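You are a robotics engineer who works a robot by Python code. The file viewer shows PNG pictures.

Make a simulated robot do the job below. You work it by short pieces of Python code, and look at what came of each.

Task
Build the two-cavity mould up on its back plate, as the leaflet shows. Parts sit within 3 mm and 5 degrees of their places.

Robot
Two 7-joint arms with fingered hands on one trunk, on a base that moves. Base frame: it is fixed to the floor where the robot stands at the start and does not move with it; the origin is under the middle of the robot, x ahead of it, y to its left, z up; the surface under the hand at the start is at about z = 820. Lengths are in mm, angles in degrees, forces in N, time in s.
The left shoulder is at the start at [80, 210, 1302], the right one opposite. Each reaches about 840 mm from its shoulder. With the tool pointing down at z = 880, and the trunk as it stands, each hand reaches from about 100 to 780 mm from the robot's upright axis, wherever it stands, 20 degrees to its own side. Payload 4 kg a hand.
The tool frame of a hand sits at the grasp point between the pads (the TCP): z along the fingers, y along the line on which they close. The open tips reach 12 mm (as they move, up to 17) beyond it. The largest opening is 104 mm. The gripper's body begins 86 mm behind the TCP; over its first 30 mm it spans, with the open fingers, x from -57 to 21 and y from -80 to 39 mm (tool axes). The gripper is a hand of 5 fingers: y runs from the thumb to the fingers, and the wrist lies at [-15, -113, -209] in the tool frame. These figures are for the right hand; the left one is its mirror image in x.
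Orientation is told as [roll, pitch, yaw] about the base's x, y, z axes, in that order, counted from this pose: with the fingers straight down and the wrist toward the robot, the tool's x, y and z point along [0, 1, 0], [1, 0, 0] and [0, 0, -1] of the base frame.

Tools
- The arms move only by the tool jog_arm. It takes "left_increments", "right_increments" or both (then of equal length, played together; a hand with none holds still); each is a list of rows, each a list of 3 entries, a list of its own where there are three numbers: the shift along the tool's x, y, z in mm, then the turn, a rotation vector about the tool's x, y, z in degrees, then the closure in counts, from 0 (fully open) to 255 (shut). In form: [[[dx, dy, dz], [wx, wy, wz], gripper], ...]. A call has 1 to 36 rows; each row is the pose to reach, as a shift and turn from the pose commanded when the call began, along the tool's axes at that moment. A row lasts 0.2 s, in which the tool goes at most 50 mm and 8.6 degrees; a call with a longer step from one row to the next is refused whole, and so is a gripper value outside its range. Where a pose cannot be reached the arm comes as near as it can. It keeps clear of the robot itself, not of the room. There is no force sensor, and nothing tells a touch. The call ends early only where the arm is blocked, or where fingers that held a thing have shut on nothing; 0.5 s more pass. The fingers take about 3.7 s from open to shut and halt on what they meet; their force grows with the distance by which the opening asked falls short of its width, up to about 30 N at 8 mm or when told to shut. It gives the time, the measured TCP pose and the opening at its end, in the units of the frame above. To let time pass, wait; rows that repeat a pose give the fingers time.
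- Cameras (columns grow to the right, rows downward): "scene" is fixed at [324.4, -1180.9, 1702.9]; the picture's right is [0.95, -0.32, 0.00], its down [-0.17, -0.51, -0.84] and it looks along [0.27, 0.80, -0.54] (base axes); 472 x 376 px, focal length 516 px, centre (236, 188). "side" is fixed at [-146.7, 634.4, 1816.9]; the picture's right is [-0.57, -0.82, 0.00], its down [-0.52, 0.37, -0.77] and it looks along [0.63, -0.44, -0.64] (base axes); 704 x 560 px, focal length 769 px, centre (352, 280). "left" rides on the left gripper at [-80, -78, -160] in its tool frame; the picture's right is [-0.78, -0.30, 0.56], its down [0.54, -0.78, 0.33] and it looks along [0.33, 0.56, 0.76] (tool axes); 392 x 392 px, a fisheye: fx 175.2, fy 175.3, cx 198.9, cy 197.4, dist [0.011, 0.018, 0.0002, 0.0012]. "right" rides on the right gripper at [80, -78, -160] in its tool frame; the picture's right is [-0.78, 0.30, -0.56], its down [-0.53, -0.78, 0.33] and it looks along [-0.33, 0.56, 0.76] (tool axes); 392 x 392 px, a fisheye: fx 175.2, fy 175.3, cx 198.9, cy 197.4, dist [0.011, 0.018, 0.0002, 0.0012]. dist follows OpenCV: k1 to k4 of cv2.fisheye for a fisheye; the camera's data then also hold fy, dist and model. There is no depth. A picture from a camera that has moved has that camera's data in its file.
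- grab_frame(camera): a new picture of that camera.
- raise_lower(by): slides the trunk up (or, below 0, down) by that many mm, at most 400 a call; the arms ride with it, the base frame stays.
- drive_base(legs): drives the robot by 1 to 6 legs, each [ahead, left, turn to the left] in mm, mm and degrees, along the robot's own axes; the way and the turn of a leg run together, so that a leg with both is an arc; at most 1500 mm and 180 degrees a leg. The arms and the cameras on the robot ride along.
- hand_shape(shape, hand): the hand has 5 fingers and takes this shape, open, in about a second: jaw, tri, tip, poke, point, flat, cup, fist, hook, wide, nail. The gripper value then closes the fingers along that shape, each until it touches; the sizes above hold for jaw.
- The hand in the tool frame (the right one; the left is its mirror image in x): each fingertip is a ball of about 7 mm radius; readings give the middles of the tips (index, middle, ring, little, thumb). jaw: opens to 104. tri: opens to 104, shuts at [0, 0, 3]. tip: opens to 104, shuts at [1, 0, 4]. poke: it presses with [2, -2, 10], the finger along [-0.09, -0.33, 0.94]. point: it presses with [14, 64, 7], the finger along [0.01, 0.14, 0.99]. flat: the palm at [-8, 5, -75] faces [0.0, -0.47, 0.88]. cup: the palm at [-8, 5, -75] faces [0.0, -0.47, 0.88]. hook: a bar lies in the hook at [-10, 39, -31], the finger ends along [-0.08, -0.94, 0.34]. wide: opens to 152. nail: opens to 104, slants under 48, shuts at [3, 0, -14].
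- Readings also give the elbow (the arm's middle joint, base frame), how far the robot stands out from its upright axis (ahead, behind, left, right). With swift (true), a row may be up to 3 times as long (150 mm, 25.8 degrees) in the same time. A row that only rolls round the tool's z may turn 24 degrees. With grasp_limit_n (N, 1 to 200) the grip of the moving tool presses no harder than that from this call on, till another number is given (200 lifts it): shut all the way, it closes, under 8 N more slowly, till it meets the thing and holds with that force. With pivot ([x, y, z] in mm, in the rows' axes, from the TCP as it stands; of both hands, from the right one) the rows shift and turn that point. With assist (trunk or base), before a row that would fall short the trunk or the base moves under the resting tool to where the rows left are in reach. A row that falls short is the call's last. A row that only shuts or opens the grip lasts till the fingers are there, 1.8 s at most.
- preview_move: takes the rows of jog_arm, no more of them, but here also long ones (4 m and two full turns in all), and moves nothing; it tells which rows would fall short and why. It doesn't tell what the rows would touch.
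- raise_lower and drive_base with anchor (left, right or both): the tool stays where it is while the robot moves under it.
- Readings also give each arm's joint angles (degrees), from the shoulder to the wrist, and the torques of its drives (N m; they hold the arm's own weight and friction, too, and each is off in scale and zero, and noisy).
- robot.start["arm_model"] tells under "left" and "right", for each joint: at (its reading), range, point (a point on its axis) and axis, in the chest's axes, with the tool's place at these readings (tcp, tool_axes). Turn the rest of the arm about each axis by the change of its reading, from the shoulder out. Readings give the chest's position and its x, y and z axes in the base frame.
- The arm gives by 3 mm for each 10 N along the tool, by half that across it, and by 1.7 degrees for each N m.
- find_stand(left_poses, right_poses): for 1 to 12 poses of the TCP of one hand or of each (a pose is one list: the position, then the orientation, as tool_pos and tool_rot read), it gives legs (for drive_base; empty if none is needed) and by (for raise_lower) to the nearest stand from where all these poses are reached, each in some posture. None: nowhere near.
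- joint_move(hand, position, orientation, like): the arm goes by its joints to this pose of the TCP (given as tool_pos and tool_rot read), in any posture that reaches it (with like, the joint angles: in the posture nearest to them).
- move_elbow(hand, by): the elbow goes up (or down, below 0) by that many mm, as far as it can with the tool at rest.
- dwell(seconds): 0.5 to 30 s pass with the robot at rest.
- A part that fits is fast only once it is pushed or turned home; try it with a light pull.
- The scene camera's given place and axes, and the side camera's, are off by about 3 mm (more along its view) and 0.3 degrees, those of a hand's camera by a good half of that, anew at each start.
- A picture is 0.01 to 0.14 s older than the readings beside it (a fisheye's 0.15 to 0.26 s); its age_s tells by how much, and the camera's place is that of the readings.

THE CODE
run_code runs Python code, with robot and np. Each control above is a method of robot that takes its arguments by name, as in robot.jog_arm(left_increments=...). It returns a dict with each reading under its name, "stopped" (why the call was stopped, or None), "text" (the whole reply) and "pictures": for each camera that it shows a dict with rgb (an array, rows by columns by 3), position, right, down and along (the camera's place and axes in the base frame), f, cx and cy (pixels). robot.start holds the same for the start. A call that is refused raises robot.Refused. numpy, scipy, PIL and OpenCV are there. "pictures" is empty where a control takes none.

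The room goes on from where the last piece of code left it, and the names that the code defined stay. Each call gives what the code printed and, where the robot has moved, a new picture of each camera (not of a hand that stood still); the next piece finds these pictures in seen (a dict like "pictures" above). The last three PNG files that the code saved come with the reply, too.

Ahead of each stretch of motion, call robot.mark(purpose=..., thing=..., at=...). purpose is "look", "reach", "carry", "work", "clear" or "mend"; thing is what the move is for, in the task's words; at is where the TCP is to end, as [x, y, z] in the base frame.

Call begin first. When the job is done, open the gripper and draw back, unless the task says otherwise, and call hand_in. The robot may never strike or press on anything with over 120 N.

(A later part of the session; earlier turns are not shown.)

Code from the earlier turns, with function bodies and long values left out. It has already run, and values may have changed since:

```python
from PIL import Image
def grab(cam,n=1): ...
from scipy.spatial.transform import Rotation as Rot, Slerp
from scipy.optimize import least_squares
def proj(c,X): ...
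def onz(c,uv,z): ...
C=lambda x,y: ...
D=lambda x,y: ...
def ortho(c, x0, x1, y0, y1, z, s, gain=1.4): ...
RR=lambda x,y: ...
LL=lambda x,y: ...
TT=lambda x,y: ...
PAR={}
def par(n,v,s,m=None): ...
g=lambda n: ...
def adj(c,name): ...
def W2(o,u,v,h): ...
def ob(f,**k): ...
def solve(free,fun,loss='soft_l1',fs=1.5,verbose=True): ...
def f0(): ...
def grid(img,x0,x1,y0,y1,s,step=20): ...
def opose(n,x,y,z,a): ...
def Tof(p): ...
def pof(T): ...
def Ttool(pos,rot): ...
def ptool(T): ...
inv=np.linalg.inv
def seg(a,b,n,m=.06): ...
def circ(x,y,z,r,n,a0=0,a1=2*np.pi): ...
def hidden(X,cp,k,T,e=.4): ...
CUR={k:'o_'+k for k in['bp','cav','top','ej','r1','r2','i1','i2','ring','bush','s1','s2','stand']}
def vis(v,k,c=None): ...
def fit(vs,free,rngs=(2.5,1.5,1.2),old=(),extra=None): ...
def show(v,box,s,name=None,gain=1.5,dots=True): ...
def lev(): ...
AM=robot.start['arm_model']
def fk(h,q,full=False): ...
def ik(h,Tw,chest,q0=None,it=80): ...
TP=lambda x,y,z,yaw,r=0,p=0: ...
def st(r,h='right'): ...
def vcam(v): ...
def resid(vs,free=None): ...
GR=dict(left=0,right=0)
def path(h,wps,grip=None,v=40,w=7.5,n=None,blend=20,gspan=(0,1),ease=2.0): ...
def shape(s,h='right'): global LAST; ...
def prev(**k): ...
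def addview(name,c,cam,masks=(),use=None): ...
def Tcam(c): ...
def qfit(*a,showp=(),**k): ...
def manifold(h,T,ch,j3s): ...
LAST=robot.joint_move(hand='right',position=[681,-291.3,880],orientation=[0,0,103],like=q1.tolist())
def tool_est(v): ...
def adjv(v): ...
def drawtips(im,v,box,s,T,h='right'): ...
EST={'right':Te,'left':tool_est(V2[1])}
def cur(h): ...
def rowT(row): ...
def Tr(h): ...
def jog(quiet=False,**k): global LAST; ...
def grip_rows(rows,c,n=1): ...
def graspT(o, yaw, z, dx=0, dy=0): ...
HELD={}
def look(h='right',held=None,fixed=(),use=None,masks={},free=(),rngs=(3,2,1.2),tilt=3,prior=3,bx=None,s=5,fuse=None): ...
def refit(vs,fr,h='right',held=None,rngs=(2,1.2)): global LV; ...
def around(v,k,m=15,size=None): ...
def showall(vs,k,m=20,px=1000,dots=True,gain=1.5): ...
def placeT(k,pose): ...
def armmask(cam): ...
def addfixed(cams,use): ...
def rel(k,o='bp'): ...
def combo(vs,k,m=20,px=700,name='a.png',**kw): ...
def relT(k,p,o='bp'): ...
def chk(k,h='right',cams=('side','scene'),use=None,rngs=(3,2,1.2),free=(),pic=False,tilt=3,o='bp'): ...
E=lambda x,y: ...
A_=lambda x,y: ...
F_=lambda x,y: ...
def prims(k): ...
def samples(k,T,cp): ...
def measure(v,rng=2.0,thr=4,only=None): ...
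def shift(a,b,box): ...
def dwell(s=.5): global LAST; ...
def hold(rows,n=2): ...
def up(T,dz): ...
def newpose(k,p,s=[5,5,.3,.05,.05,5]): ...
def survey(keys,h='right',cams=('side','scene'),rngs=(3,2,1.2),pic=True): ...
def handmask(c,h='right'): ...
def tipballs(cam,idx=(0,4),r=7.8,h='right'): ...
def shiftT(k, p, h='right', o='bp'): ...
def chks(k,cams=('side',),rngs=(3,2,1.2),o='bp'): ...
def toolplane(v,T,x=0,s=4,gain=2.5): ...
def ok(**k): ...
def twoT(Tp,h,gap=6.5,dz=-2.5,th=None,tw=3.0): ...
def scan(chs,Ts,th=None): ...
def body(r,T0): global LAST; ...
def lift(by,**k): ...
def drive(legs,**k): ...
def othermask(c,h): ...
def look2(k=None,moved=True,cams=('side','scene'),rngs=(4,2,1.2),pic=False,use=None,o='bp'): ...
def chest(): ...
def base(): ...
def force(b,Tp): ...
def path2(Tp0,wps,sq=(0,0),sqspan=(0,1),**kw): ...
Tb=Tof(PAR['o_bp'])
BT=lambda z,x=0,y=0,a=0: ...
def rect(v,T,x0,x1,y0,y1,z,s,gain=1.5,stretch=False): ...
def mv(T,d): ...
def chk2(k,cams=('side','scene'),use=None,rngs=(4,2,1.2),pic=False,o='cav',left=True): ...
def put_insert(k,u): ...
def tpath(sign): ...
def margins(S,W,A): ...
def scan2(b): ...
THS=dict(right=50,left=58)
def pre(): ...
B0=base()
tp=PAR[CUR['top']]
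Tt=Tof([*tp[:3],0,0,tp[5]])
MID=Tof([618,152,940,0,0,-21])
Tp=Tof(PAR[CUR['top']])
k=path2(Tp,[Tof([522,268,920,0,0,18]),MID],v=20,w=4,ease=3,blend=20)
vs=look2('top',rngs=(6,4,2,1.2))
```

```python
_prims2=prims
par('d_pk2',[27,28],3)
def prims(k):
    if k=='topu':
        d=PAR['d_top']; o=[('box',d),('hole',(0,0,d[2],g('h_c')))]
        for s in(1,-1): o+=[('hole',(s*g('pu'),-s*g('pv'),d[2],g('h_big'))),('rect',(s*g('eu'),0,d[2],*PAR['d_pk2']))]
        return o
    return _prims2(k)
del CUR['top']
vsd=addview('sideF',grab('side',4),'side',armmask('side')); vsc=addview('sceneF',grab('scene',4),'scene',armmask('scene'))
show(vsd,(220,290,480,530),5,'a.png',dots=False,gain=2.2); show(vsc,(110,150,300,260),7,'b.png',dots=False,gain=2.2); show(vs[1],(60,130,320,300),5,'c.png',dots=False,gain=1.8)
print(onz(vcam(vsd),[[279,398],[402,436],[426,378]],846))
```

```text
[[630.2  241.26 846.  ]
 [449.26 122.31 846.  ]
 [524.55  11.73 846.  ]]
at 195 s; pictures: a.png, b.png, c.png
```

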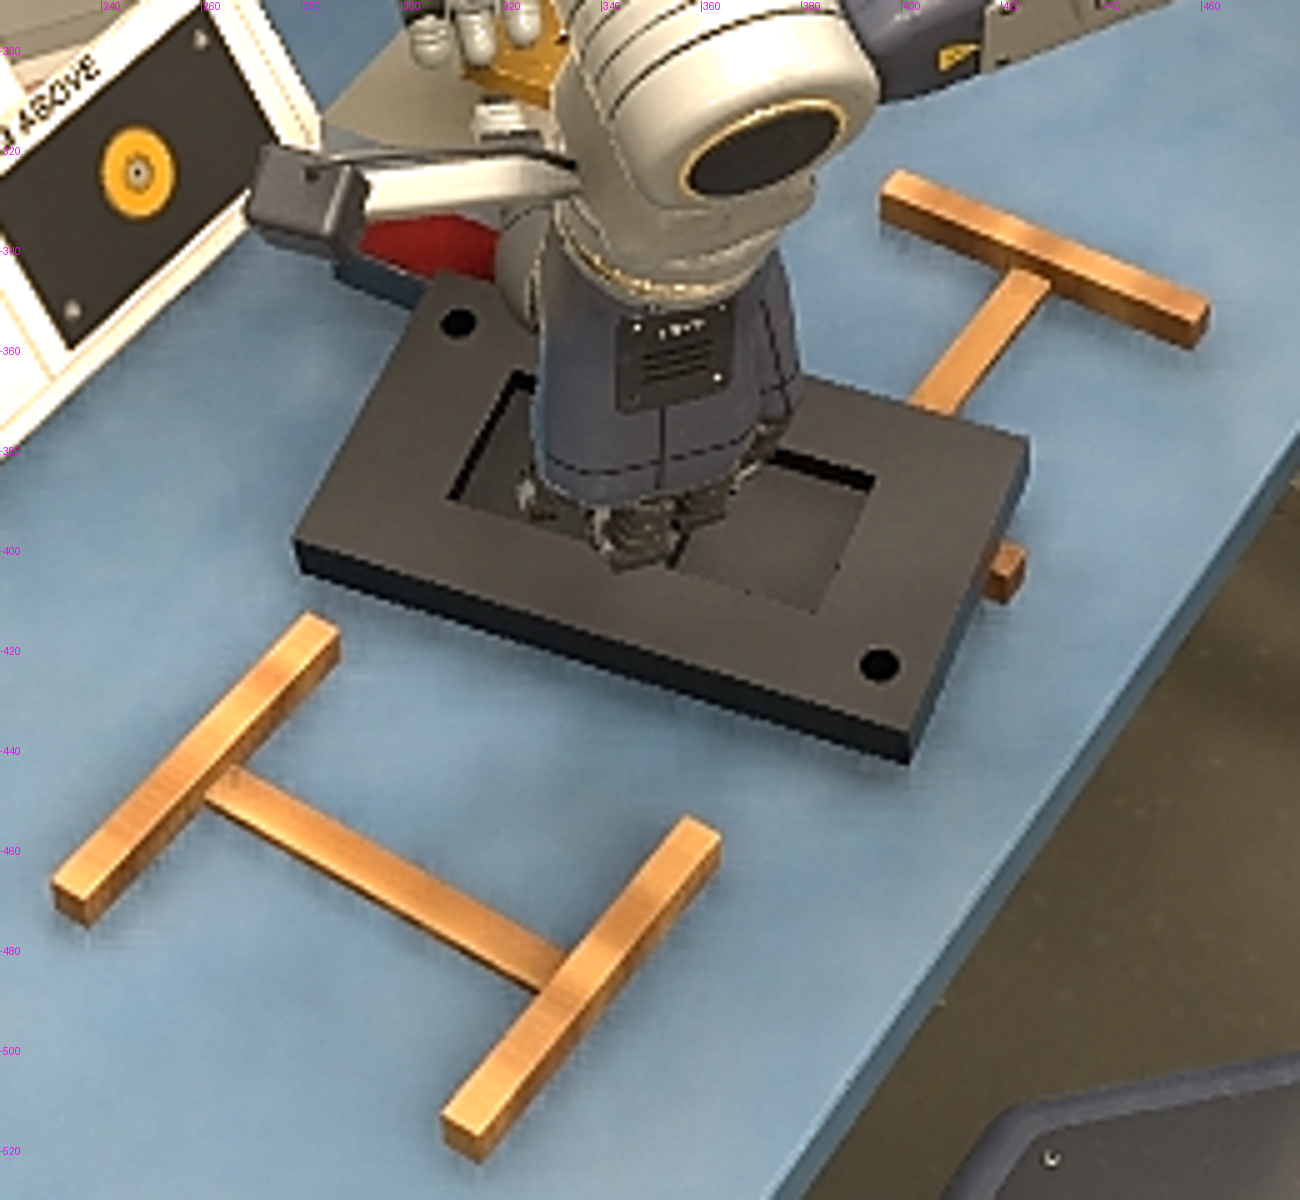

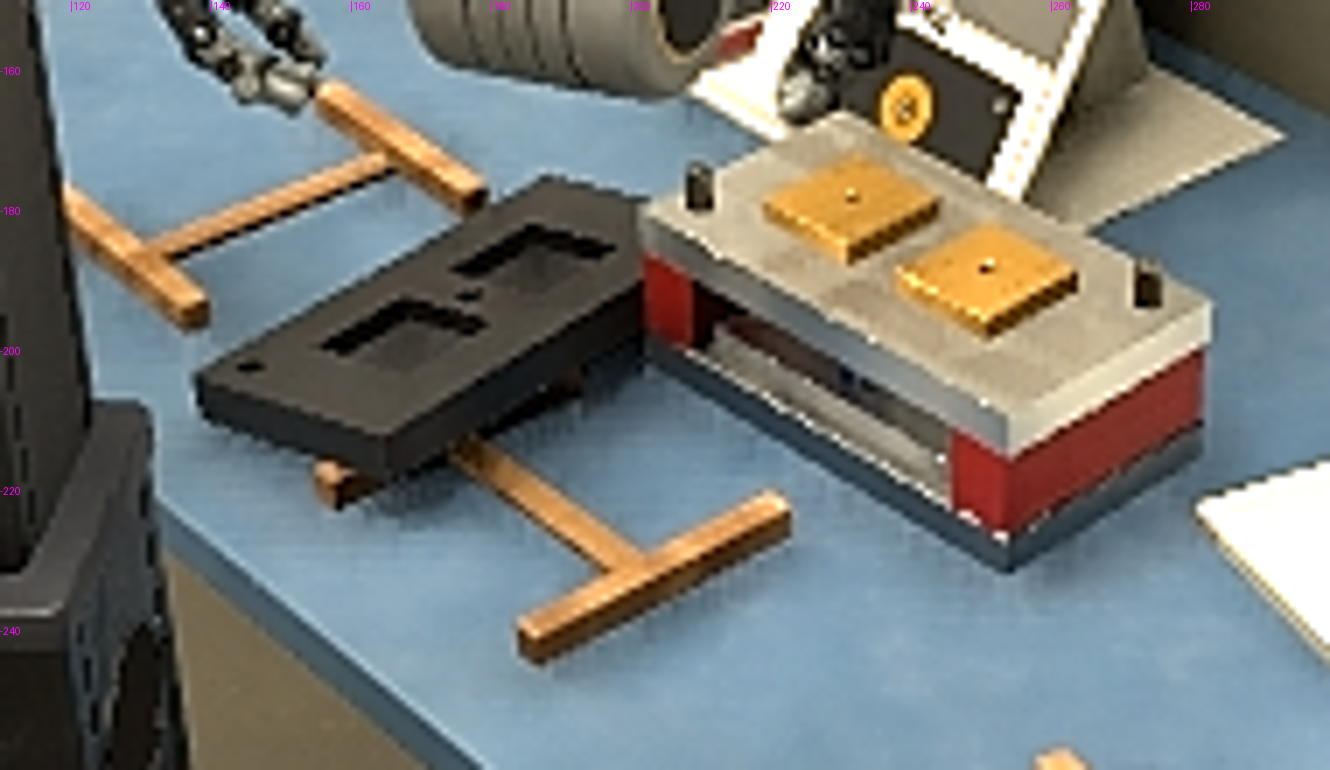

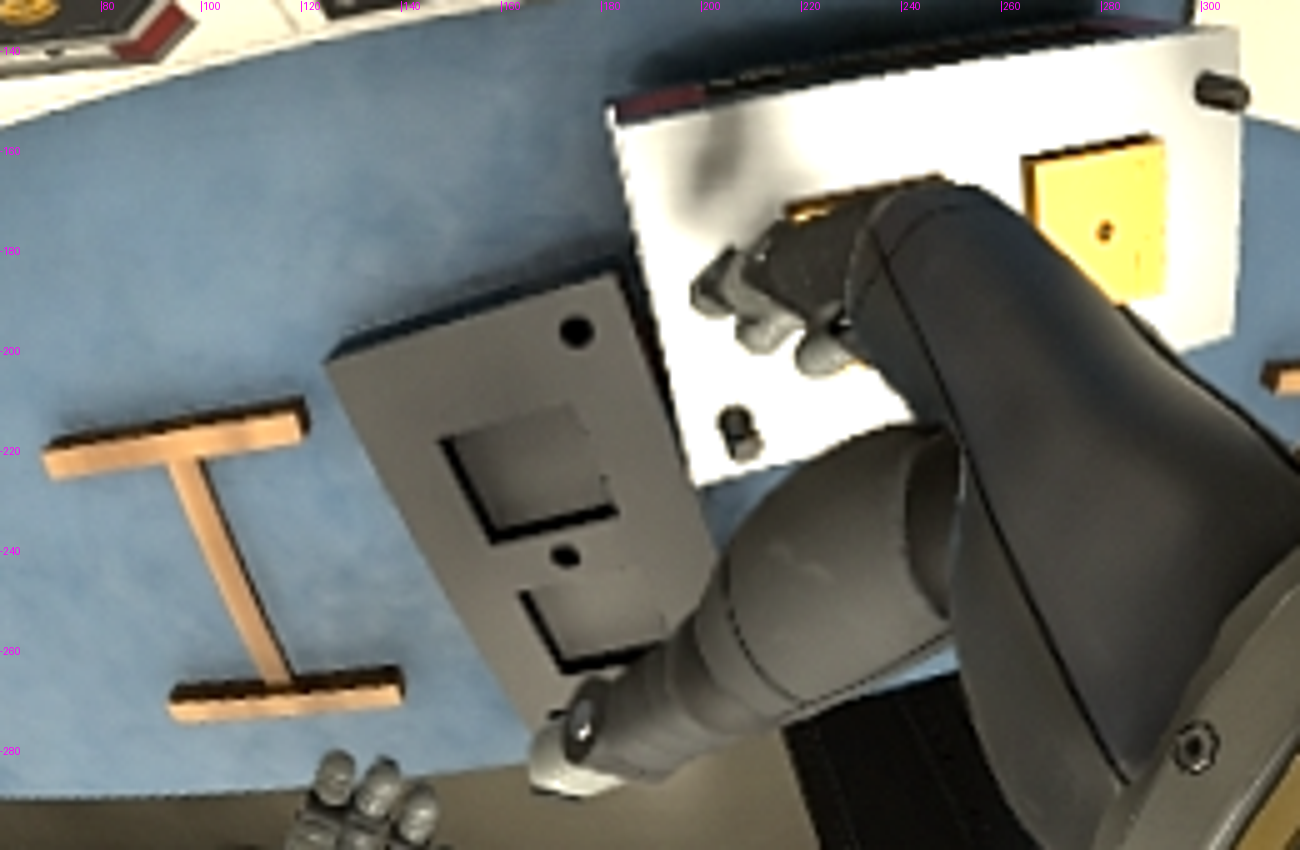

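```python
a_=lambda x,y:(220+x/5,290+y/5); b_=lambda x,y:(110+x/7,150+y/7)
obs=[((110,60,22),vsd,a_(294,539)),((-110,60,22),vsd,a_(909,733)),((-110,-60,22),vsd,a_(1030,437)),((93,-40,22),vsd,a_(458,323)),((-93,40,22),vsd,a_(880,665)),((110,60,22),vsc,b_(546,174)),((-110,60,22),vsc,b_(194,378)),((-110,-60,22),vsc,b_(383,438)),((0,0,22),vsc,b_(469,295))]
s=least_squares(lambda p:np.concatenate([proj(vcam(v),(Tof(p)@np.r_[X,1])[:3])-uv for X,v,uv in obs]),[575,135,828,-8,0,30]); print(s.x,np.abs(s.fun).max())
nm=newpose('topu',s.x,[5,5,5,3,3,3]); old={k:PAR[CUR[k]].copy() for k in['bp','cav','r1','r2','i1','i2']}; keep=dict(CUR)
nms=[nm]+[newpose(k,PAR[CUR[k]],[5,5,1,.1,.1,3]) for k in old]
v4=[]
for h in GR:
    c=grab(h,3); v4.append(addview(h+'F',c,h,handmask(c,h)+othermask(c,h)))
vsd['objs']=dict(CUR); vsc['objs']=dict(CUR)
qfit(v4,['v_leftF','v_rightF'],rngs=(6,4,2),showp=['v_'])
qfit(v4+[vsd,vsc],nms+['v_leftF','v_rightF'],rngs=(3,2,1.2),showp=['o_topu','left','right','s'])
for k in old: print(k,'moved',PAR[CUR[k]]-old[k])
for h,v in zip(GR,v4): EST[h]=tool_est(v); print(h,ptool(EST[h]))
Tu=Tof(PAR[CUR['topu']]); cor=(Tu@np.array([[x,y,z,1] for z in(0,22) for x in(110,-110) for y in(60,-60)]).T).T[:,:3]; print(cor); print('in bp',((inv(Tb)@np.c_[cor,np.ones(8)].T).T[[1,3,5,7],:3]))
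H1=onz(vcam(vsd),[a_(51,882),a_(84,899),a_(310,611),a_(341,629),a_(441,1117),a_(477,1140),a_(688,815),a_(721,836)],834); print('own battens',(inv(Tt)@np.c_[H1,np.ones(8)].T).T[:,:2].round().tolist())
H2=onz(vcam(vsd),[a_(880,191),a_(900,170),a_(1192,322),a_(1211,300),a_(1004,574),a_(1024,551)],834); print('cav battens',(inv(Tof(PAR['o_cav']))@np.c_[H2,np.ones(6)].T).T[:,:2].round().tolist())
print('plate in Tt',(inv(Tt)@np.c_[cor,np.ones(8)].T).T[:4,:3].round().tolist())
```

```text
[577.58 126.82 828.94  -9.78   0.56  32.52] 0.37814171225056725
v_leftF [ 0.12  1.13  1.73 -0.21  0.13 -0.21] +- [0.4  0.29 0.37 0.04 0.06 0.04]
v_rightF [ 1.27 -1.95 -0.07  0.04  0.01  0.1 ] +- [0.13 0.29 0.14 0.05 0.02 0.02]
o_topu_124 [577.24 127.42 829.01  -9.07   0.82  32.3 ] +- [0.1  0.1  0.11 0.15 0.08 0.07]
leftF 457 mad px 0.12
rightF 572 mad px 0.12
sideF 289 mad px 0.1
sceneF 699 mad px 0.1
bp moved [ 0.19 -0.53 -0.44 -0.04 -0.13  0.01]
cav moved [ 0.2   0.11 -0.17 -0.01 -0.01  0.02]
r1 moved [-0.28  0.25  0.42 -0.   -0.02 -0.02]
r2 moved [ 0.81 -0.09 -1.28  0.    0.    0.92]
i1 moved [-0.54  0.61 -0.44  0.   -0.01 -0.47]
i2 moved [ 0.32 -0.14  0.08 -0.01 -0.02  0.82]
left [550.5  194.34 988.45  -0.2   58.28 162.5 ]
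right [689.68 134.27 984.16  -1.49  48.99 -24.53]
[[638.44 236.2  817.98]
 [701.98 136.18 836.9 ]
 [452.49 118.66 821.12]
 [516.04  18.64 840.04]
 [636.85 239.3  839.7 ]
 [700.39 139.27 858.62]
 [450.9  121.76 842.84]
 [514.45  21.74 861.76]]
in bp [[-116.85    5.83   18.59]
 [ -91.84 -212.72   21.75]
 [-120.34    5.75   40.32]
 [ -95.32 -212.8    43.47]]
own battens [[80.0, 65.0], [67.0, 64.0], [79.0, -66.0], [66.0, -65.0], [-70.0, 67.0], [-83.0, 67.0], [-71.0, -64.0], [-84.0, -63.0]]
cav battens [[61.0, 58.0], [75.0, 57.0], [62.0, -71.0], [75.0, -72.0], [-79.0, -71.0], [-66.0, -72.0]]
plate in Tt [[101.0, -88.0, -16.0], [122.0, -204.0, 3.0], [-116.0, -127.0, -13.0], [-94.0, -244.0, 6.0]]
at 195 s; pictures: none, as the robot has not moved
```

```python
for k in old: CUR[k]=keep[k]
Tv=Tof([*cor[[0,2]].mean(0)[:2],818.4,0,0,PAR[CUR['topu']][5]])
def handAt(Tp,pt,yaw,pitch,op,h):
    T=TP(0,0,0,yaw,p=pitch); T[:3,3]=(Tp@np.r_[pt,1])[:3]-T[:3,:3]@[-9 if h=='right' else 9,7+op/2,3.5]; return T
def s1pose(al,Tv,u0=-8):
    dep=np.interp(al,[9,14,22,45,70,90],[0,2.5,4.5,8,24,26]); pit=np.interp(al,[9,32,62,90],[58,58,32,28]); op=np.interp(al,[9,35,72,90],[103,103,34,30])
    return handAt(Tv@Tof([0,0,0,-al,0,0])@Tof([0,-60,0,0,0,0]),[u0,-60+dep,-6.5],pof(Tv)[5]-90-np.interp(al,[9,40,90],[3,0,-2]),pit,op,'right'),op
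def rowsT(h,Ts,grips):
    return [[(inv(EST[h])@T)[:3,3].round(3).tolist(),np.degrees(Rot.from_matrix((inv(EST[h])@T)[:3,:3]).as_rotvec()).round(3).tolist(),int(round(c))] for T,c in zip(Ts,grips)]
cw=lambda op:np.interp(op,[0,69.7,75.1,103.5,138.9],[255,138,126,80,24])
for al in(9,30,60,90): print(al,*[np.round(x,0) for x in ik('right',s1pose(al,Tv)[0],chest(),np.array([0,5,10,90,10,-90,120.]))])
for p in[(540,187,925,122,0),(535,225,955,112,0),(500,315,925,112,45),(497,322,880,112,62)]: print(p,*[np.round(x,0) for x in ik('left',TP(*p[:4],p=p[4]),chest(),np.array([-20,20,0,80,0,-80,100.]))])
yw=pof(Tv)[5]-93
Wp=[handAt(Tu,[-20,-95,105],yw,58,103,'right'),handAt(Tu,[-8,-78,10],yw,58,103,'right')]
print([ptool(T) for T in Wp])
rr=path('right',Wp,n=13,ease=3); rl=path('left',[TP(470,335,985,128,p=25)],n=13,ease=3)
prev(right=rr+rowsT('right',[s1pose(a,Tv)[0] for a in range(9,91,5)],[80]*17),left=hold(rl,17))
```

```text
9 [ 19. -30.  -4.  95.  20. -58. 103.] 0.0 [ 473. -232. 1199.]
30 [ 19. -31.  -8. 102.  17. -65. 107.] 0.0 [ 471. -235. 1201.]
60 [ 20. -13. -39.  97. -10. -90. 143.] 0.0 [ 538. -173. 1159.]
90 [-30.   2.  -4.  87.  -3. -97. 157.] 0.0 [ 585. -114. 1149.]
(540, 187, 925, 122, 0) [-65.  22.   3.  59. -33. -99. 118.] 0.0 [ 289.   62. 1163.]
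(535, 225, 955, 112, 0) [-57.  17.  -2.  70. -35. -96. 103.] 0.0 [ 266.   73. 1157.]
(500, 315, 925, 112, 45) [-13.  25.  -7.  58.  10. -87.  63.] 0.0 [ 259.  149. 1169.]
(497, 322, 880, 112, 62) [ -8.  39.  -3.  23.  23. -78.  47.] 0.0 [ 286.  208. 1203.]
[array([597.18,  81.19, 999.41,  -0.  ,  58.  , -60.7 ]), array([605.19,  88.39, 902.76,  -0.  ,  58.  , -60.7 ])]
left hand would fall short: row 12 (row 12: joint 1 at its end (1 is at the shoulder); short by 6.0 mm and 1.0 degrees; another posture of the arm reaches the last pose; with assist the robot looks for a place from which the rows are in reach)
left fingertips at the last pose, as now bent (base frame): [[445.0, 376.0, 959.0], [430.0, 368.0, 958.0], [415.0, 359.0, 961.0], [400.0, 354.0, 979.0], [505.0, 291.0, 1011.0]]
right fingertips at the last pose, as now bent (base frame): [[573.0, 148.0, 896.0], [559.0, 139.0, 895.0], [546.0, 127.0, 898.0], [537.0, 113.0, 916.0], [510.0, 231.0, 952.0]]
at 195 s; pictures: scene, side
```

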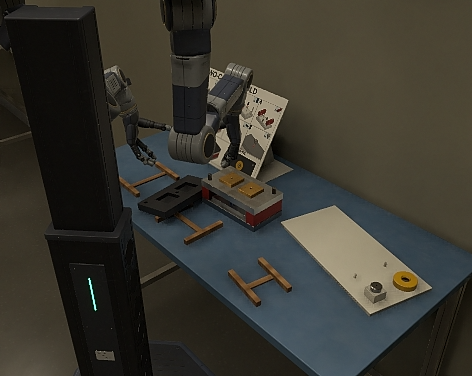

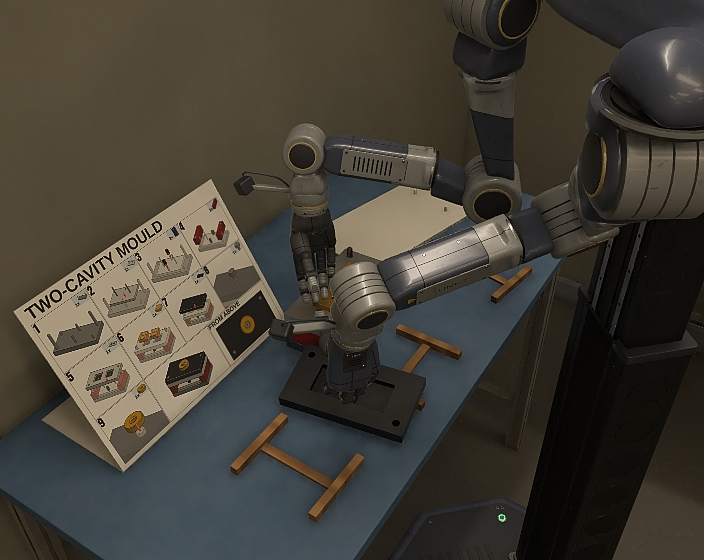

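```python
import inspect
for c in ['side','scene']:
    g=robot.grab_frame(camera=c); im=g['pictures'][c]['rgb']
    Image.fromarray(im).resize((im.shape[1]*2,im.shape[0]*2),Image.LANCZOS).save(f'/tmp/{c}.png')
ims=[robot.grab_frame(camera=c)['pictures'][c]['rgb'] for c in ['left','right']]
Image.fromarray(np.hstack(ims)).resize((1568,784),Image.LANCZOS).save('/tmp/hands.png')
print(LAST['text'])
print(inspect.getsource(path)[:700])
```

```text
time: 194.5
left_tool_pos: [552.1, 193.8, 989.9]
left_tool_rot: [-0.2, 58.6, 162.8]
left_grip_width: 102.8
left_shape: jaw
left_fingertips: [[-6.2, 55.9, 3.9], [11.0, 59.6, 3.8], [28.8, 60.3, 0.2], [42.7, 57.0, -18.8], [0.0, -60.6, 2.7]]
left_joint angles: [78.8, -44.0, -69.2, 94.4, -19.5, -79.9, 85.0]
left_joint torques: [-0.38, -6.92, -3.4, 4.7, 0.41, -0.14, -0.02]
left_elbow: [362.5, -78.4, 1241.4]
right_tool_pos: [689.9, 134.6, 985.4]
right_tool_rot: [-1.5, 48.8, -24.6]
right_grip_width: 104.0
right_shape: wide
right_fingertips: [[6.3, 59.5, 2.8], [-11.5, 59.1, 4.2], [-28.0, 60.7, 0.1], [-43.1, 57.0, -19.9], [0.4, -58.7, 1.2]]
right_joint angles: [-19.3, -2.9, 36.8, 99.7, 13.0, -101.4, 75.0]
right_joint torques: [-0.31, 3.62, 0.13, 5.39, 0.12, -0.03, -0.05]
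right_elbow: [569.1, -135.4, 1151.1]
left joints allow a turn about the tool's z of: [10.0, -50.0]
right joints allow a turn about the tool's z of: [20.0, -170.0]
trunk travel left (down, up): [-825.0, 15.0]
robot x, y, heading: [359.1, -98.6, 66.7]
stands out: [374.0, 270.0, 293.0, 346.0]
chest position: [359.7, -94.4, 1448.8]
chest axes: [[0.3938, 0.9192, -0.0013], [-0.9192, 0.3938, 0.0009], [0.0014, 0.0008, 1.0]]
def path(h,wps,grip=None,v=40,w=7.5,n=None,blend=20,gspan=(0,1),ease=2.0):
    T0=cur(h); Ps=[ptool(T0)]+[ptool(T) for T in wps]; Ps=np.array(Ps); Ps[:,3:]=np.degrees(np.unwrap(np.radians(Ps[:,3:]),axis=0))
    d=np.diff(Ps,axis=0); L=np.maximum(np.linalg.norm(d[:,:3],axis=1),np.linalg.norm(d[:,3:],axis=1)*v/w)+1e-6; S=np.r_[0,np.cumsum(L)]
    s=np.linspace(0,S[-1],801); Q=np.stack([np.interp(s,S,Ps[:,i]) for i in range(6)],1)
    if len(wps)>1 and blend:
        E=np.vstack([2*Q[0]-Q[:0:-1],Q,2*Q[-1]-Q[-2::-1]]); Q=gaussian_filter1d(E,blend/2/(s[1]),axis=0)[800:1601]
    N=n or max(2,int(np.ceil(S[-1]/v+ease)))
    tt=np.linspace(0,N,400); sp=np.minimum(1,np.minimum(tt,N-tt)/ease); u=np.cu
at 195 s; pictures: side.png, scene.png, hands.png
```

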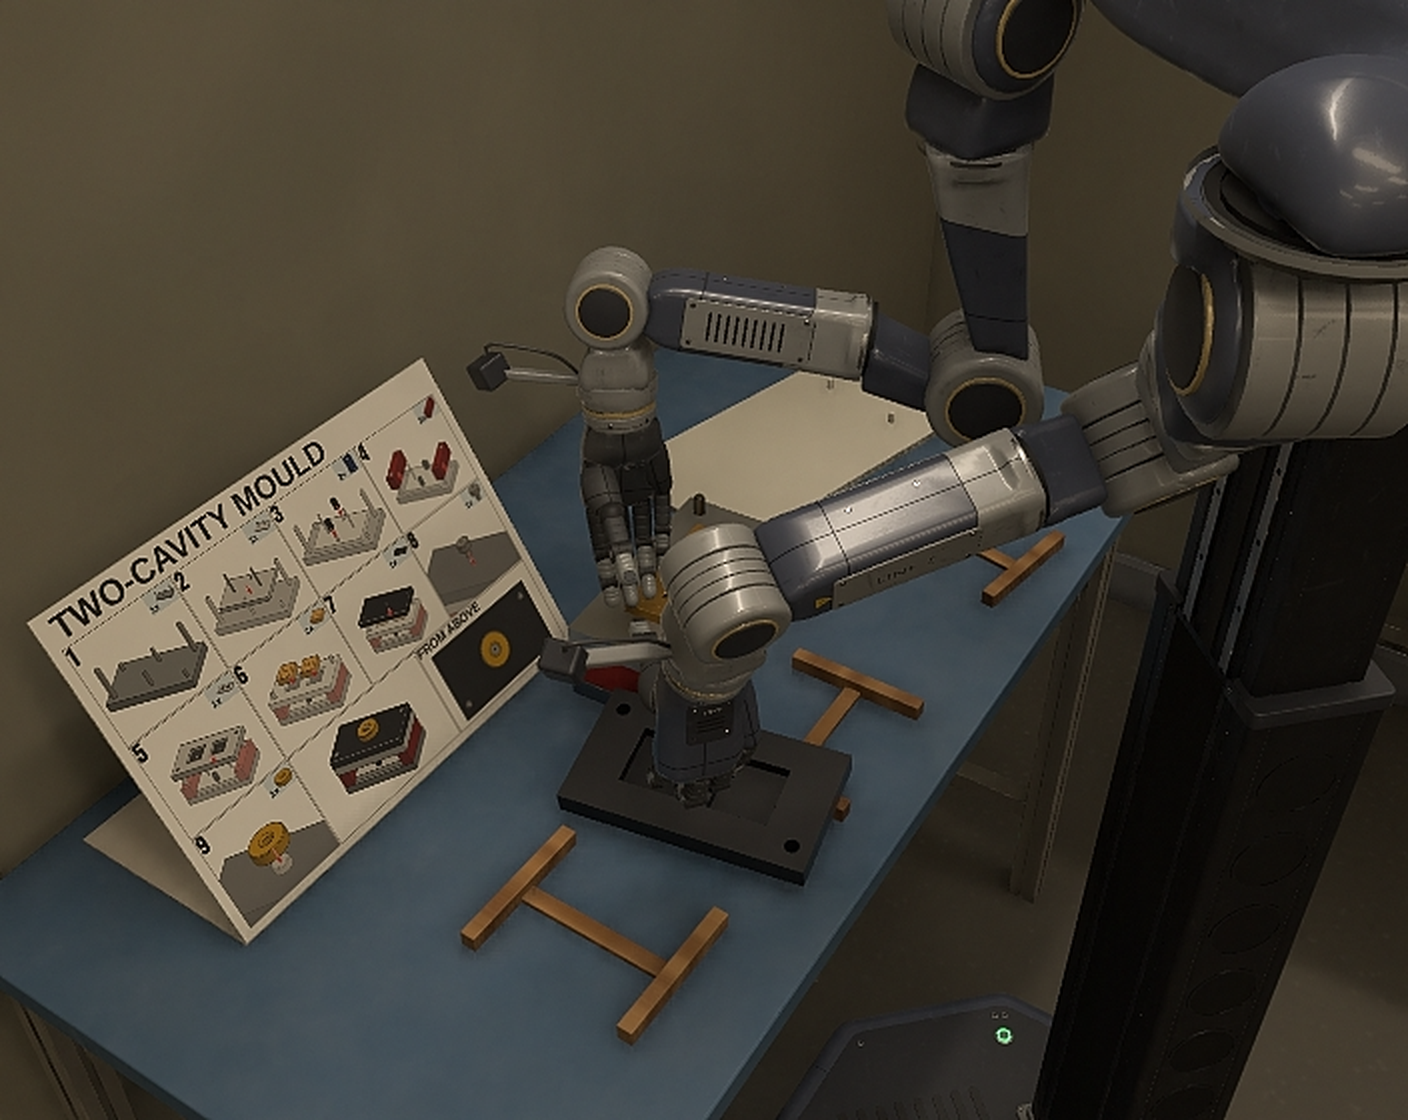

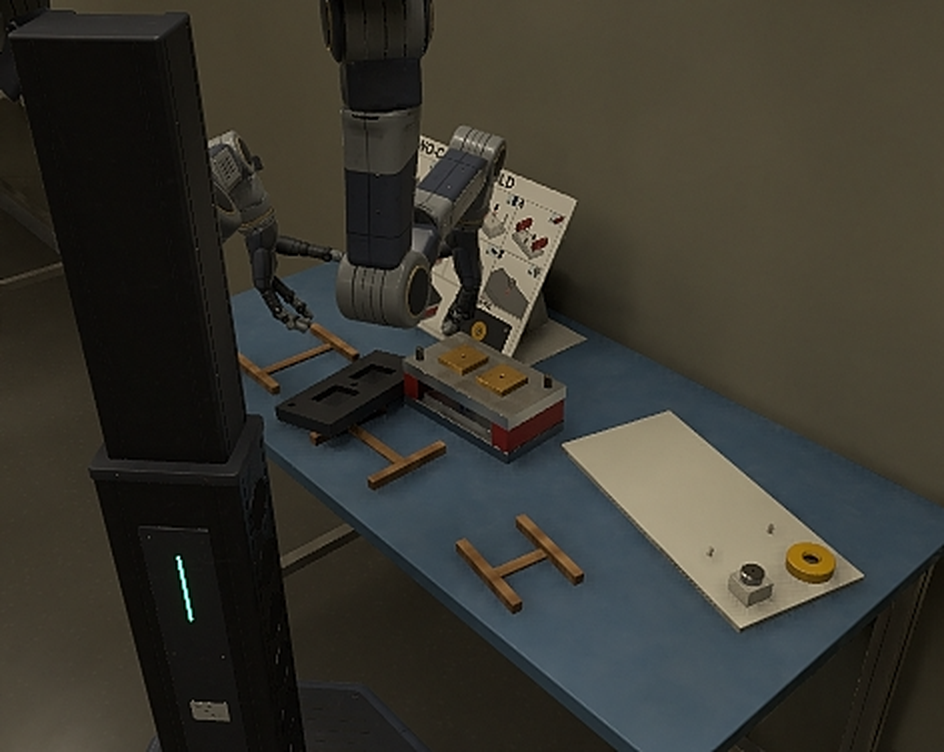

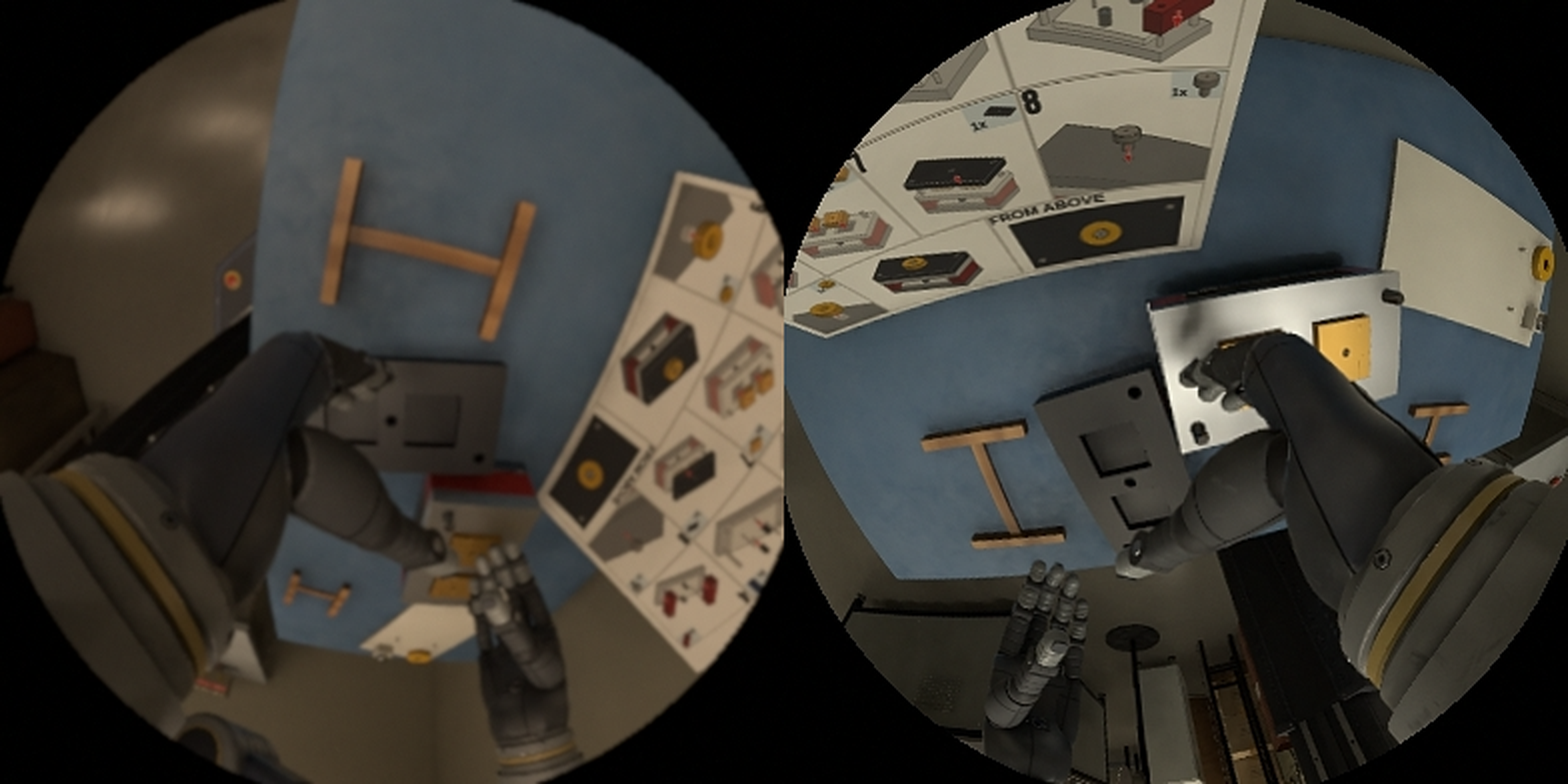

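```python
print([ (j['range']) for j in robot.start['arm_model']['left']['joints']] if 'joints' in robot.start['arm_model']['left'] else robot.start['arm_model']['left'])
print([ptool(T).round(1) for T in Wp])
for al in [9,20,32,50,62,75,90]: print(al, ptool(s1pose(al,Tv)[0]).round(1), s1pose(al,Tv)[1])
```

```text
{'at': [-12.48, 28.62, -6.24, 121.98, -9.13, -114.75, 12.41], 'range': [[-107.0, 107.0], [-66.0, 124.0], [-147.0, 147.0], [2.0, 147.0], [-164.0, 164.0], [-115.0, 115.0], [-172.0, 172.0]], 'point': [[76.6, 210.6, 70.2], [76.8, 210.6, 0.2], [119.1, 201.2, -78.7], [201.2, 185.3, -272.4], [228.0, 171.5, -179.0], [320.3, 131.7, -1.5], [362.7, 131.7, -57.3]], 'axis': [[-0.0025, 0.0004, 1.0], [-0.2162, -0.9764, -0.0001], [-0.4699, 0.1039, 0.8766], [-0.3079, -0.95, -0.0524], [-0.4529, 0.1948, -0.87], [-0.1712, -0.9767, -0.1295], [-0.6049, 0.0005, 0.7963]], 'slides': [False, False, False, False, False, False, False], 'tcp': [434.6, 116.6, -210.3], 'tool_axes': [[0.0001, 1.0, -0.0005], [1.0, 0.0, 0.0039], [0.0039, -0.0005, -1.0]]}
[array([597.2,  81.2, 999.4,  -0. ,  58. , -60.7]), array([605.2,  88.4, 902.8,  -0. ,  58. , -60.7])]
9 [596.7 101.  882.2  -0.   58.  -60.7] 103.0
20 [591.7 107.9 903.4   0.   58.  -59.6] 103.0
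32 [585.2 117.1 924.8   0.   58.  -58.5] 103.0
50 [569.8 140.4 930.2  -0.   42.4 -57.3] 75.02702702702703
62 [560.2 155.2 925.3   0.   32.  -56.8] 52.648648648648646
75 [552.4 167.5 923.9   0.   30.1 -56.3] 33.333333333333336
90 [539.6 187.4 925.8   0.   28.  -55.7] 30.0
at 195 s; pictures: none, as the robot has not moved
```

```python
def sols(h,T,ch=None,n=40,seed=0):
    ch=chest() if ch is None else ch; rg=np.array(AM[h]['range']); rs=np.random.RandomState(seed); out=[]
    for i in range(n):
        q,e,el=ik(h,T,ch,rg.mean(1)+(rs.rand(7)-.5)*(rg[:,1]-rg[:,0])*.8,it=60)
        if e<1.5 and q[5]<0 and all(np.abs(q-o[0]).max()>12 for o in out): out.append((q,el,np.minimum(q-rg[:,0],rg[:,1]-q).min()))
    return sorted(out,key=lambda o:-o[2])
for nm,T in [('S2 p0',TP(539.6,186.7,920,122,p=0)),('S2 p15',TP(539.6,186.7,920,122,p=15)),('set',TP(533,229,936,112,p=0)),('tip30',TP(510,285,915,112,p=30)),('tip55',TP(495,325,860,112,p=55)),('wait',TP(480,310,985,125,p=20))]:
    print(nm)
    for q,el,m in sols('left',T)[:4]: print('   ',q.round(0),el.round(0),round(m))
```

```text
S2 p0
    [ 78. -42. -92.  58. -85. -74. 105.] [ 350.  -74. 1227.] 24
    [-77.  23.  22.  58. -42. -95. 115.] [ 292.   35. 1165.] 20
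    [-91.  27.  48.  58. -55. -90. 110.] [ 303.   -6. 1176.] 16
    [ -55.   22.  -14.   58.  -26. -100.  122.] [ 288.   84. 1164.] 15
S2 p15
    [ 78. -41. -89.  69. -66. -72.  88.] [ 345.  -70. 1221.] 25
    [-73.  18.  25.  69. -28. -91. 106.] [ 269.   43. 1158.] 24
    [ -9.  36. -83.  69.  22. -93. 138.] [ 273.  219. 1206.] 22
    [-52.  16.  -4.  69. -19. -94. 112.] [ 260.   78. 1156.] 21
set
    [ 77. -39. -91.  67. -80. -68.  88.] [ 338.  -69. 1217.] 27
    [-81.  19.  33.  67. -47. -88.  98.] [ 275.   29. 1160.] 26
    [-68.  17.  15.  67. -41. -91. 101.] [ 268.   53. 1157.] 24
    [-48.  17. -14.  67. -31. -95. 106.] [ 263.   88. 1157.] 20
tip30
    [ 16.  41. -90.  68.  37. -75. 106.] [ 203.  260. 1225.] 40
    [-61.  22.  47.  68. -22. -81.  64.] [ 300.   56. 1166.] 34
    [ 13.  30. -71.  68.  22. -81.  96.] [ 205.  208. 1188.] 34
    [-73.  33.  76.  68. -38. -75.  54.] [ 353.   23. 1195.] 34
tip55
    [-29.  48.  91.  27. -56. -67.  33.] [ 385.  180. 1248.] 25
    [  7.  46. -83.  27.  81. -62.  62.] [ 238.  271. 1240.] 25
    [  6.  42. -67.  27.  66. -65.  60.] [ 239.  253. 1223.] 25
    [-27.  42.  64.  27. -32. -72.  38.] [ 357.  169. 1220.] 25
wait
    [-80.  54. 101.  82. -69. -66.  54.] [ 432.  -17. 1278.] 27
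    [-81.  39.  83.  82. -54. -79.  61.] [ 375.   -6. 1216.] 26
    [-73.  26.  60.  82. -38. -90.  71.] [ 316.   30. 1174.] 25
    [ 20.  50. -96.  82.  37. -91. 127.] [ 190.  292. 1258.] 24
at 195 s; pictures: none, as the robot has not moved
```

```python
Twait=TP(480,310,1000,125,p=15)
q0=np.array(LAST['left_joint angles'])
for lk in ([-15,25,-45,80,0,-93,105],[15,40,-90,82,30,-91,125],[40,-10,-80,82,-20,-91,100]):
    q1,e,el=ik('left',Twait,chest(),lk); print(q1.round(0),round(e,1),el.round(0))
    for f in np.linspace(0,1,6):
        T=chest()@fk('left',q0+(q1-q0)*f); print('   ',ptool(T).round(0),(T@[0,60,3,1])[:3].round(0),(T@[-80,-78,-160,1])[:3].round(0))
```

```text
[ -15.   18.  -24.   83.  -15. -102.   94.] 0.0 [ 238.  126. 1159.]
    [552. 193. 990.  -1.  59. 162.] [524. 202. 938.] [ 483.  297. 1141.]
    [463. 141. 922.  10.  46. 159.] [427. 155. 877.] [ 456.  258. 1078.]
    [386. 159. 892.  13.  34. 151.] [344. 182. 856.] [ 430.  265. 1051.]
    [358. 220. 900.  11.  24. 142.] [316. 253. 872.] [ 436.  299. 1061.]
    [394. 283. 938.   7.  18. 134.] [355. 324. 917.] [ 485.  330. 1104.]
    [ 480.  310. 1000.    0.   15.  125.] [447. 357. 982.] [ 565.  328. 1175.]
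[  17.   39.  -82.   83.   20. -101.  119.] 0.0 [ 199.  249. 1216.]
    [552. 193. 990.  -1.  59. 162.] [524. 202. 938.] [ 483.  297. 1141.]
    [510. 177. 951.   2.  51. 155.] [478. 191. 903.] [ 478.  285. 1111.]
    [471. 187. 930.   3.  43. 147.] [436. 210. 887.] [ 477.  288. 1097.]
    [447. 220. 929.   3.  34. 139.] [411. 252. 893.] [ 489.  303. 1101.]
    [449. 266. 952.   3.  25. 132.] [414. 306. 924.] [ 518.  320. 1127.]
    [ 480.  310. 1000.    0.   15.  125.] [447. 357. 982.] [ 565.  328. 1175.]
[ 95. -44. -93.  83. -63. -76.  62.] 0.0 [ 387.  -23. 1232.]
    [552. 193. 990.  -1.  59. 162.] [524. 202. 938.] [ 483.  297. 1141.]
    [541. 210. 984.  -5.  51. 151.] [510. 227. 935.] [ 503.  304. 1150.]
    [529. 230. 981.  -7.  42. 143.] [495. 256. 938.] [ 521.  311. 1158.]
    [514. 254. 982.  -6.  33. 136.] [479. 288. 947.] [ 538.  317. 1165.]
    [497. 281. 988.  -4.  24. 130.] [463. 322. 961.] [ 553.  323. 1171.]
    [ 480.  310. 1000.    0.   15.  125.] [447. 357. 982.] [ 565.  328. 1175.]
at 195 s; pictures: none, as the robot has not moved
```

```python
Twait=TP(465,335,995,126,p=26)
q1,e,el=ik('left',Twait,chest(),[12,35,-75,83,15,-101,115]); print(q1.round(0),e,el.round(0))
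robot.mark(purpose='mend',thing='top plate',at=Twait[:3,3].round().tolist())
r=robot.joint_move(hand='left',position=[465,335,995],orientation=[0,26,126],like=q1.round(0).tolist()); LAST=r
print(r['text'])
EST['left']=Tr('left')
```

```text
[ 26.  37. -77.  82.  26. -95. 107.] 0.00029569754140363355 [ 170.  237. 1208.]
time: 197.9
left_tool_pos: [465.7, 334.6, 994.8]
left_tool_rot: [0.0, 25.8, 125.9]
left_grip_width: 102.8
left_shape: jaw
left_fingertips: [[-6.2, 55.9, 3.9], [11.0, 59.6, 3.8], [28.8, 60.3, 0.2], [42.7, 57.0, -18.8], [0.0, -60.6, 2.7]]
left_joint angles: [24.6, 34.8, -73.3, 82.6, 22.3, -96.2, 105.7]
left_joint torques: [-0.3, 9.71, 2.61, 5.15, -0.3, -0.15, 0.03]
left_elbow: [172.3, 226.7, 1200.8]
right_tool_pos: [688.1, 134.2, 984.6]
right_tool_rot: [-1.5, 48.8, -24.6]
right_grip_width: 104.0
right_shape: wide
right_fingertips: [[6.3, 59.5, 2.8], [-11.5, 59.1, 4.2], [-28.0, 60.7, 0.1], [-43.1, 57.0, -19.9], [0.4, -58.7, 1.2]]
right_joint angles: [-19.3, -3.1, 36.8, 99.9, 13.1, -101.5, 75.1]
right_joint torques: [-0.17, 3.65, 0.18, 5.61, 0.12, -0.07, -0.06]
right_elbow: [567.4, -136.5, 1150.2]
trunk travel left (down, up): [-825.0, 15.0]
robot x, y, heading: [359.1, -98.7, 66.7]
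stands out: [494.0, 270.0, 370.0, 345.0]
chest position: [359.2, -92.0, 1450.3]
chest axes: [[0.3938, 0.9192, -0.0019], [-0.9192, 0.3938, 0.0002], [0.0009, 0.0017, 1.0]]
at 198 s; pictures: scene, left, side
```

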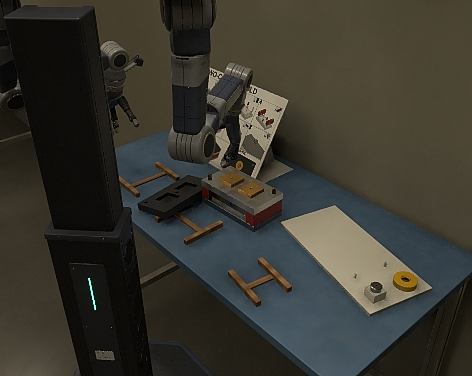

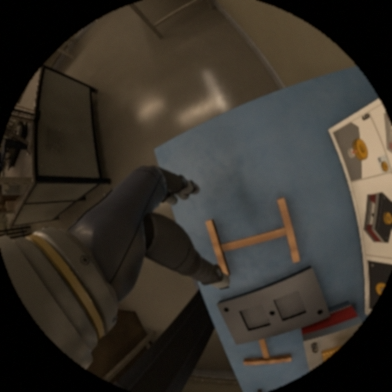

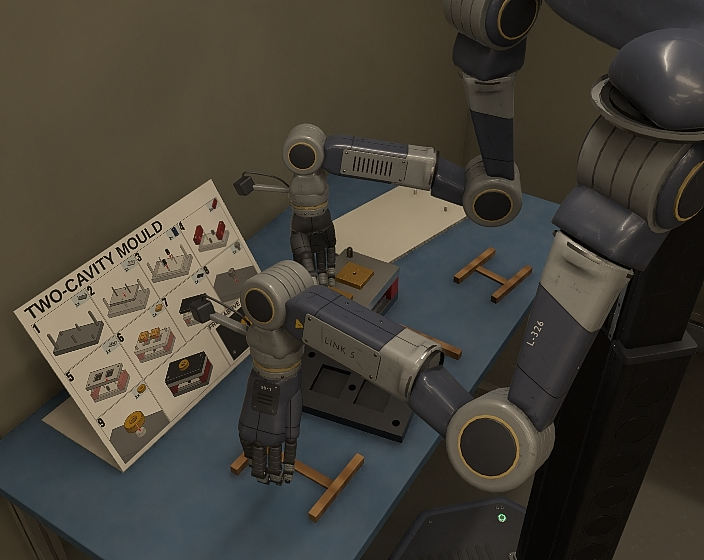

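```python
robot.mark(purpose='mend',thing='top plate',at=Wp[1][:3,3].round().tolist())
rr=hold(path('right',Wp,v=30,blend=30)); ok(right=rr); jog(right=rr)
vs=look2('topu',moved=False,pic=True)
print(PAR[CUR['topu']].round(2),ptool(EST['right']),ptool(EST['left']))
```

```text
t 200.6 stopped None right [603.9, 88.0, 902.0] [0.1, 57.9, -60.9] w 104.0 q [-10.8, -34.1, 9.6, 99.9, 25.8, -54.7, 118.2] tq [-0.05, -2.32, 0.29, 5.94, 0.13, 0.14, -0.01] chest [357.5, -92.9, 1448.9] elb [536.7, -285.2, 1215.0]
  tips [[6.3, 59.5, 2.8], [-11.5, 59.1, 4.2], [-28.0, 60.7, 0.1], [-43.1, 57.0, -19.9], [0.4, -58.7, 1.2]]
  est [605.19  88.39 902.76  -0.    58.   -60.7 ]
!! ["right joints allow a turn about the tool's z of: [120.0, -360.0]"]
Traceback (most recent call last):
  File "code82", line 9, in prims
    return _prims2(k)
  File "code28", line 13, in prims
    o=_prims1(k)
  File "code12", line 6, in prims
    o=_prims0(k)
  File "code6", line 22, in prims
    pu,pv,mv,eu=g('pu'),g('pv'),g('mv'),g('eu'); o=[]
                ~^^^^^^
TypeError: 'dict' object is not callable
at 201 s; pictures: scene, right, side
```

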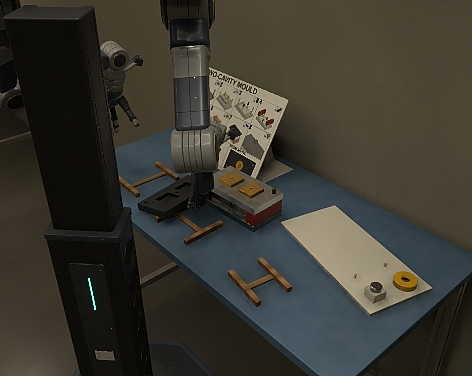

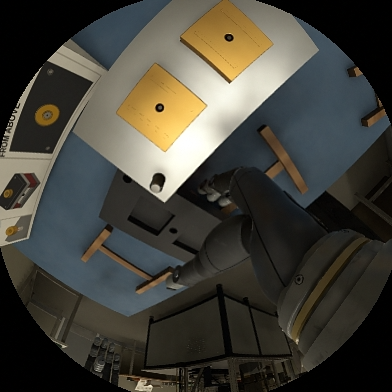

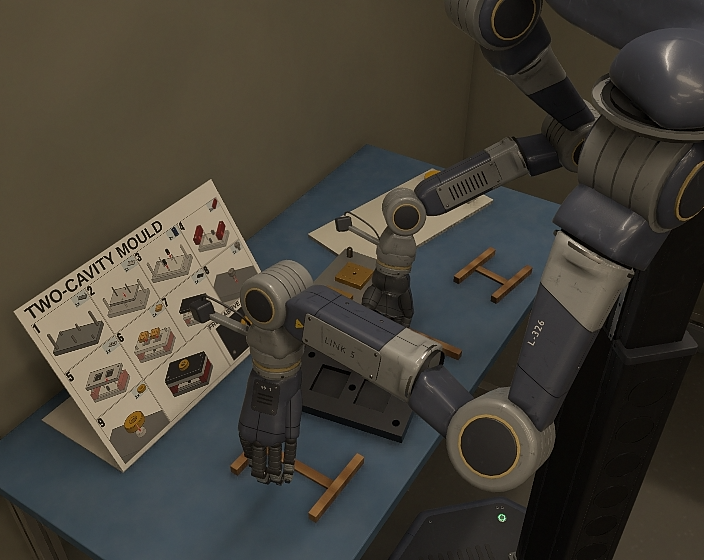

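```python
g=lambda n:PAR[n][0]
vs=look2('topu',moved=False,pic=True,rngs=(6,4,2,1.2))
print(PAR[CUR['topu']].round(2),ptool(EST['right']),ptool(EST['left']))
```

```text
o_topu_134 [577.51 127.57 828.85  -9.08   0.81  32.32] +- [0.1  0.1  0.11 0.05 0.04 0.07] | left133 228 mad px 0.11 | right133 324 mad px 0.19 | side133 45 mad px 0.18 | scene133 97 mad px 0.09
left tips in plate [[16.0, 261.3, 180.9], [-1.4, 263.8, 179.5], [-19.3, 264.5, 182.3]]
right tips in plate [[6.3, -80.1, 8.2], [-11.3, -77.6, 8.0], [-28.1, -81.0, 8.0]]
topu rel bp [-163.21 -110.     10.56   -9.08    0.82   96.55]
[577.51 127.57 828.85  -9.08   0.81  32.32] [605.04  87.75 901.53  -0.01  58.09 -60.89] [462.9  336.2  993.78   0.05  25.75 125.83]
at 201 s; pictures: a.png
```

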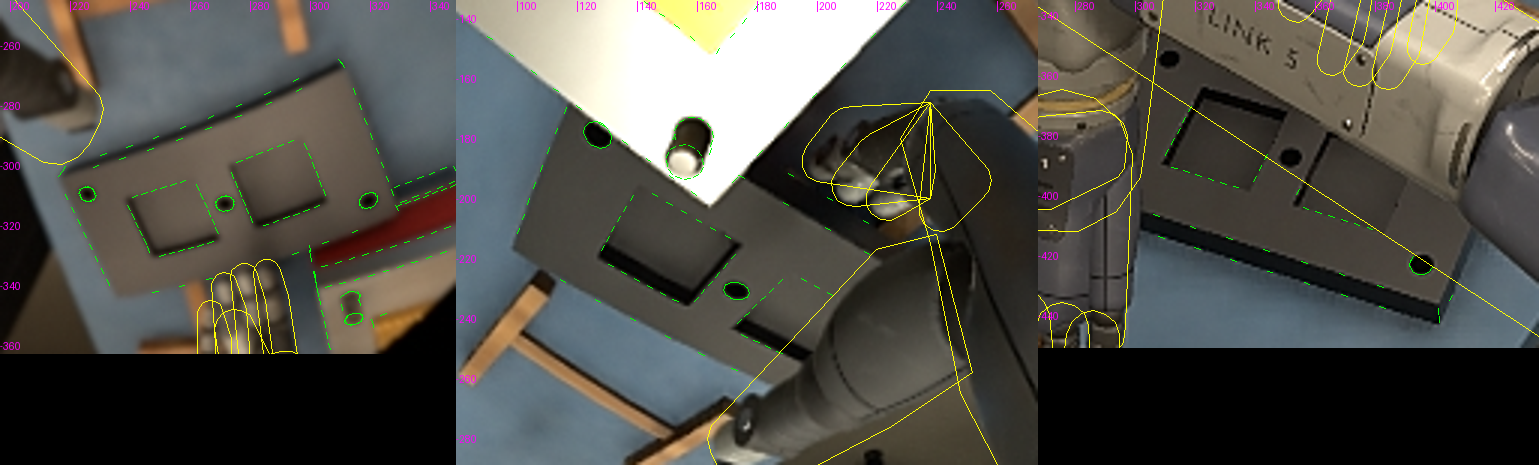

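```python
Tu=Tof(PAR[CUR['topu']]); Tv=Tof([*(Tu@[0,60,0,1])[:2],818.6,0,0,pof(Tu)[5]]); print(pof(Tv))
yw=pof(Tv)[5]-93
Ts=[handAt(Tu,p_,yw,58,103,'right') for p_ in ([-8,-77,4],[-8,-74,-4],[-8,-68,-8],[-8,-63,-8.2],[-8,-60,-8])]
als=[9.5,11,13,15.5,18,20.5,22]
Ts+=[s1pose(a_,Tv)[0] for a_ in als]
rr=hold(rowsT('right',Ts,[80]*len(Ts))); ok(right=rr)
robot.mark(purpose='mend',thing='top plate',at=Ts[-1][:3,3].round().tolist())
B0=base(); jog(right=rr); force(B0,Tv)
PU=lambda al:Tv@Tof([0,0,0,-al,0,0])@Tof([0,-60,0,0,0,0])
def meas_u(T,k='topu',rngs=(6,4,2,1.2),pic=True,cams=('side','scene')):
    for h in GR: HELD[k+h]=inv(EST[h])@T
    vs=look2(k,moved=True,pic=pic,rngs=rngs,cams=cams); return Tof(PAR[CUR[k]])
Tn=meas_u(PU(21)); print(pof(inv(Tv)@Tn@Tof([0,60,0,0,0,0])))
```

```text
[545.72 177.56 818.6    0.     0.    32.32]
t 203.8 stopped None right [591.6, 107.7, 907.2] [-0.2, 57.8, -59.7] w 105.3 q [-10.1, -31.1, 6.1, 100.1, 22.4, -56.9, 121.3] tq [-0.38, 0.56, -0.28, 8.33, 0.88, 0.87, -0.09] chest [357.9, -93.0, 1448.9] elb [543.5, -272.4, 1202.1]
  tips [[6.3, 59.5, 2.8], [-11.6, 59.6, 3.0], [-27.7, 58.9, -0.2], [-43.1, 57.0, -19.9], [0.4, -58.7, 1.2]]
  est [591.01 109.44 907.31  -0.    58.   -59.42]
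!! ["right joints allow a turn about the tool's z of: [110.0, -360.0]"]
left force on hand, plate axes [-0.1  0.  -0.3]
right force on hand, plate axes [-0.8 -3.  -4.5]
o_topu_135 [573.4  133.24 838.36 -20.02   0.12  31.95] +- [0.1  0.11 0.12 0.14 0.09 0.07] | left135 212 mad px 0.1 | right135 304 mad px 0.17 | side135 56 mad px 0.19 | scene135 86 mad px 0.11
left tips in plate [[16.4, 218.7, 215.6], [-1.0, 221.4, 215.0], [-18.9, 221.3, 218.0]]
right tips in plate [[7.5, -61.7, -6.1], [-10.4, -61.1, -6.1], [-26.5, -63.7, -4.6]]
topu rel bp [-170.11 -111.24   20.06  -20.02    0.12   96.19]
[  0.02   4.12  -0.79 -20.02   0.12  -0.37]
at 204 s; pictures: scene, right, side, a.png
```

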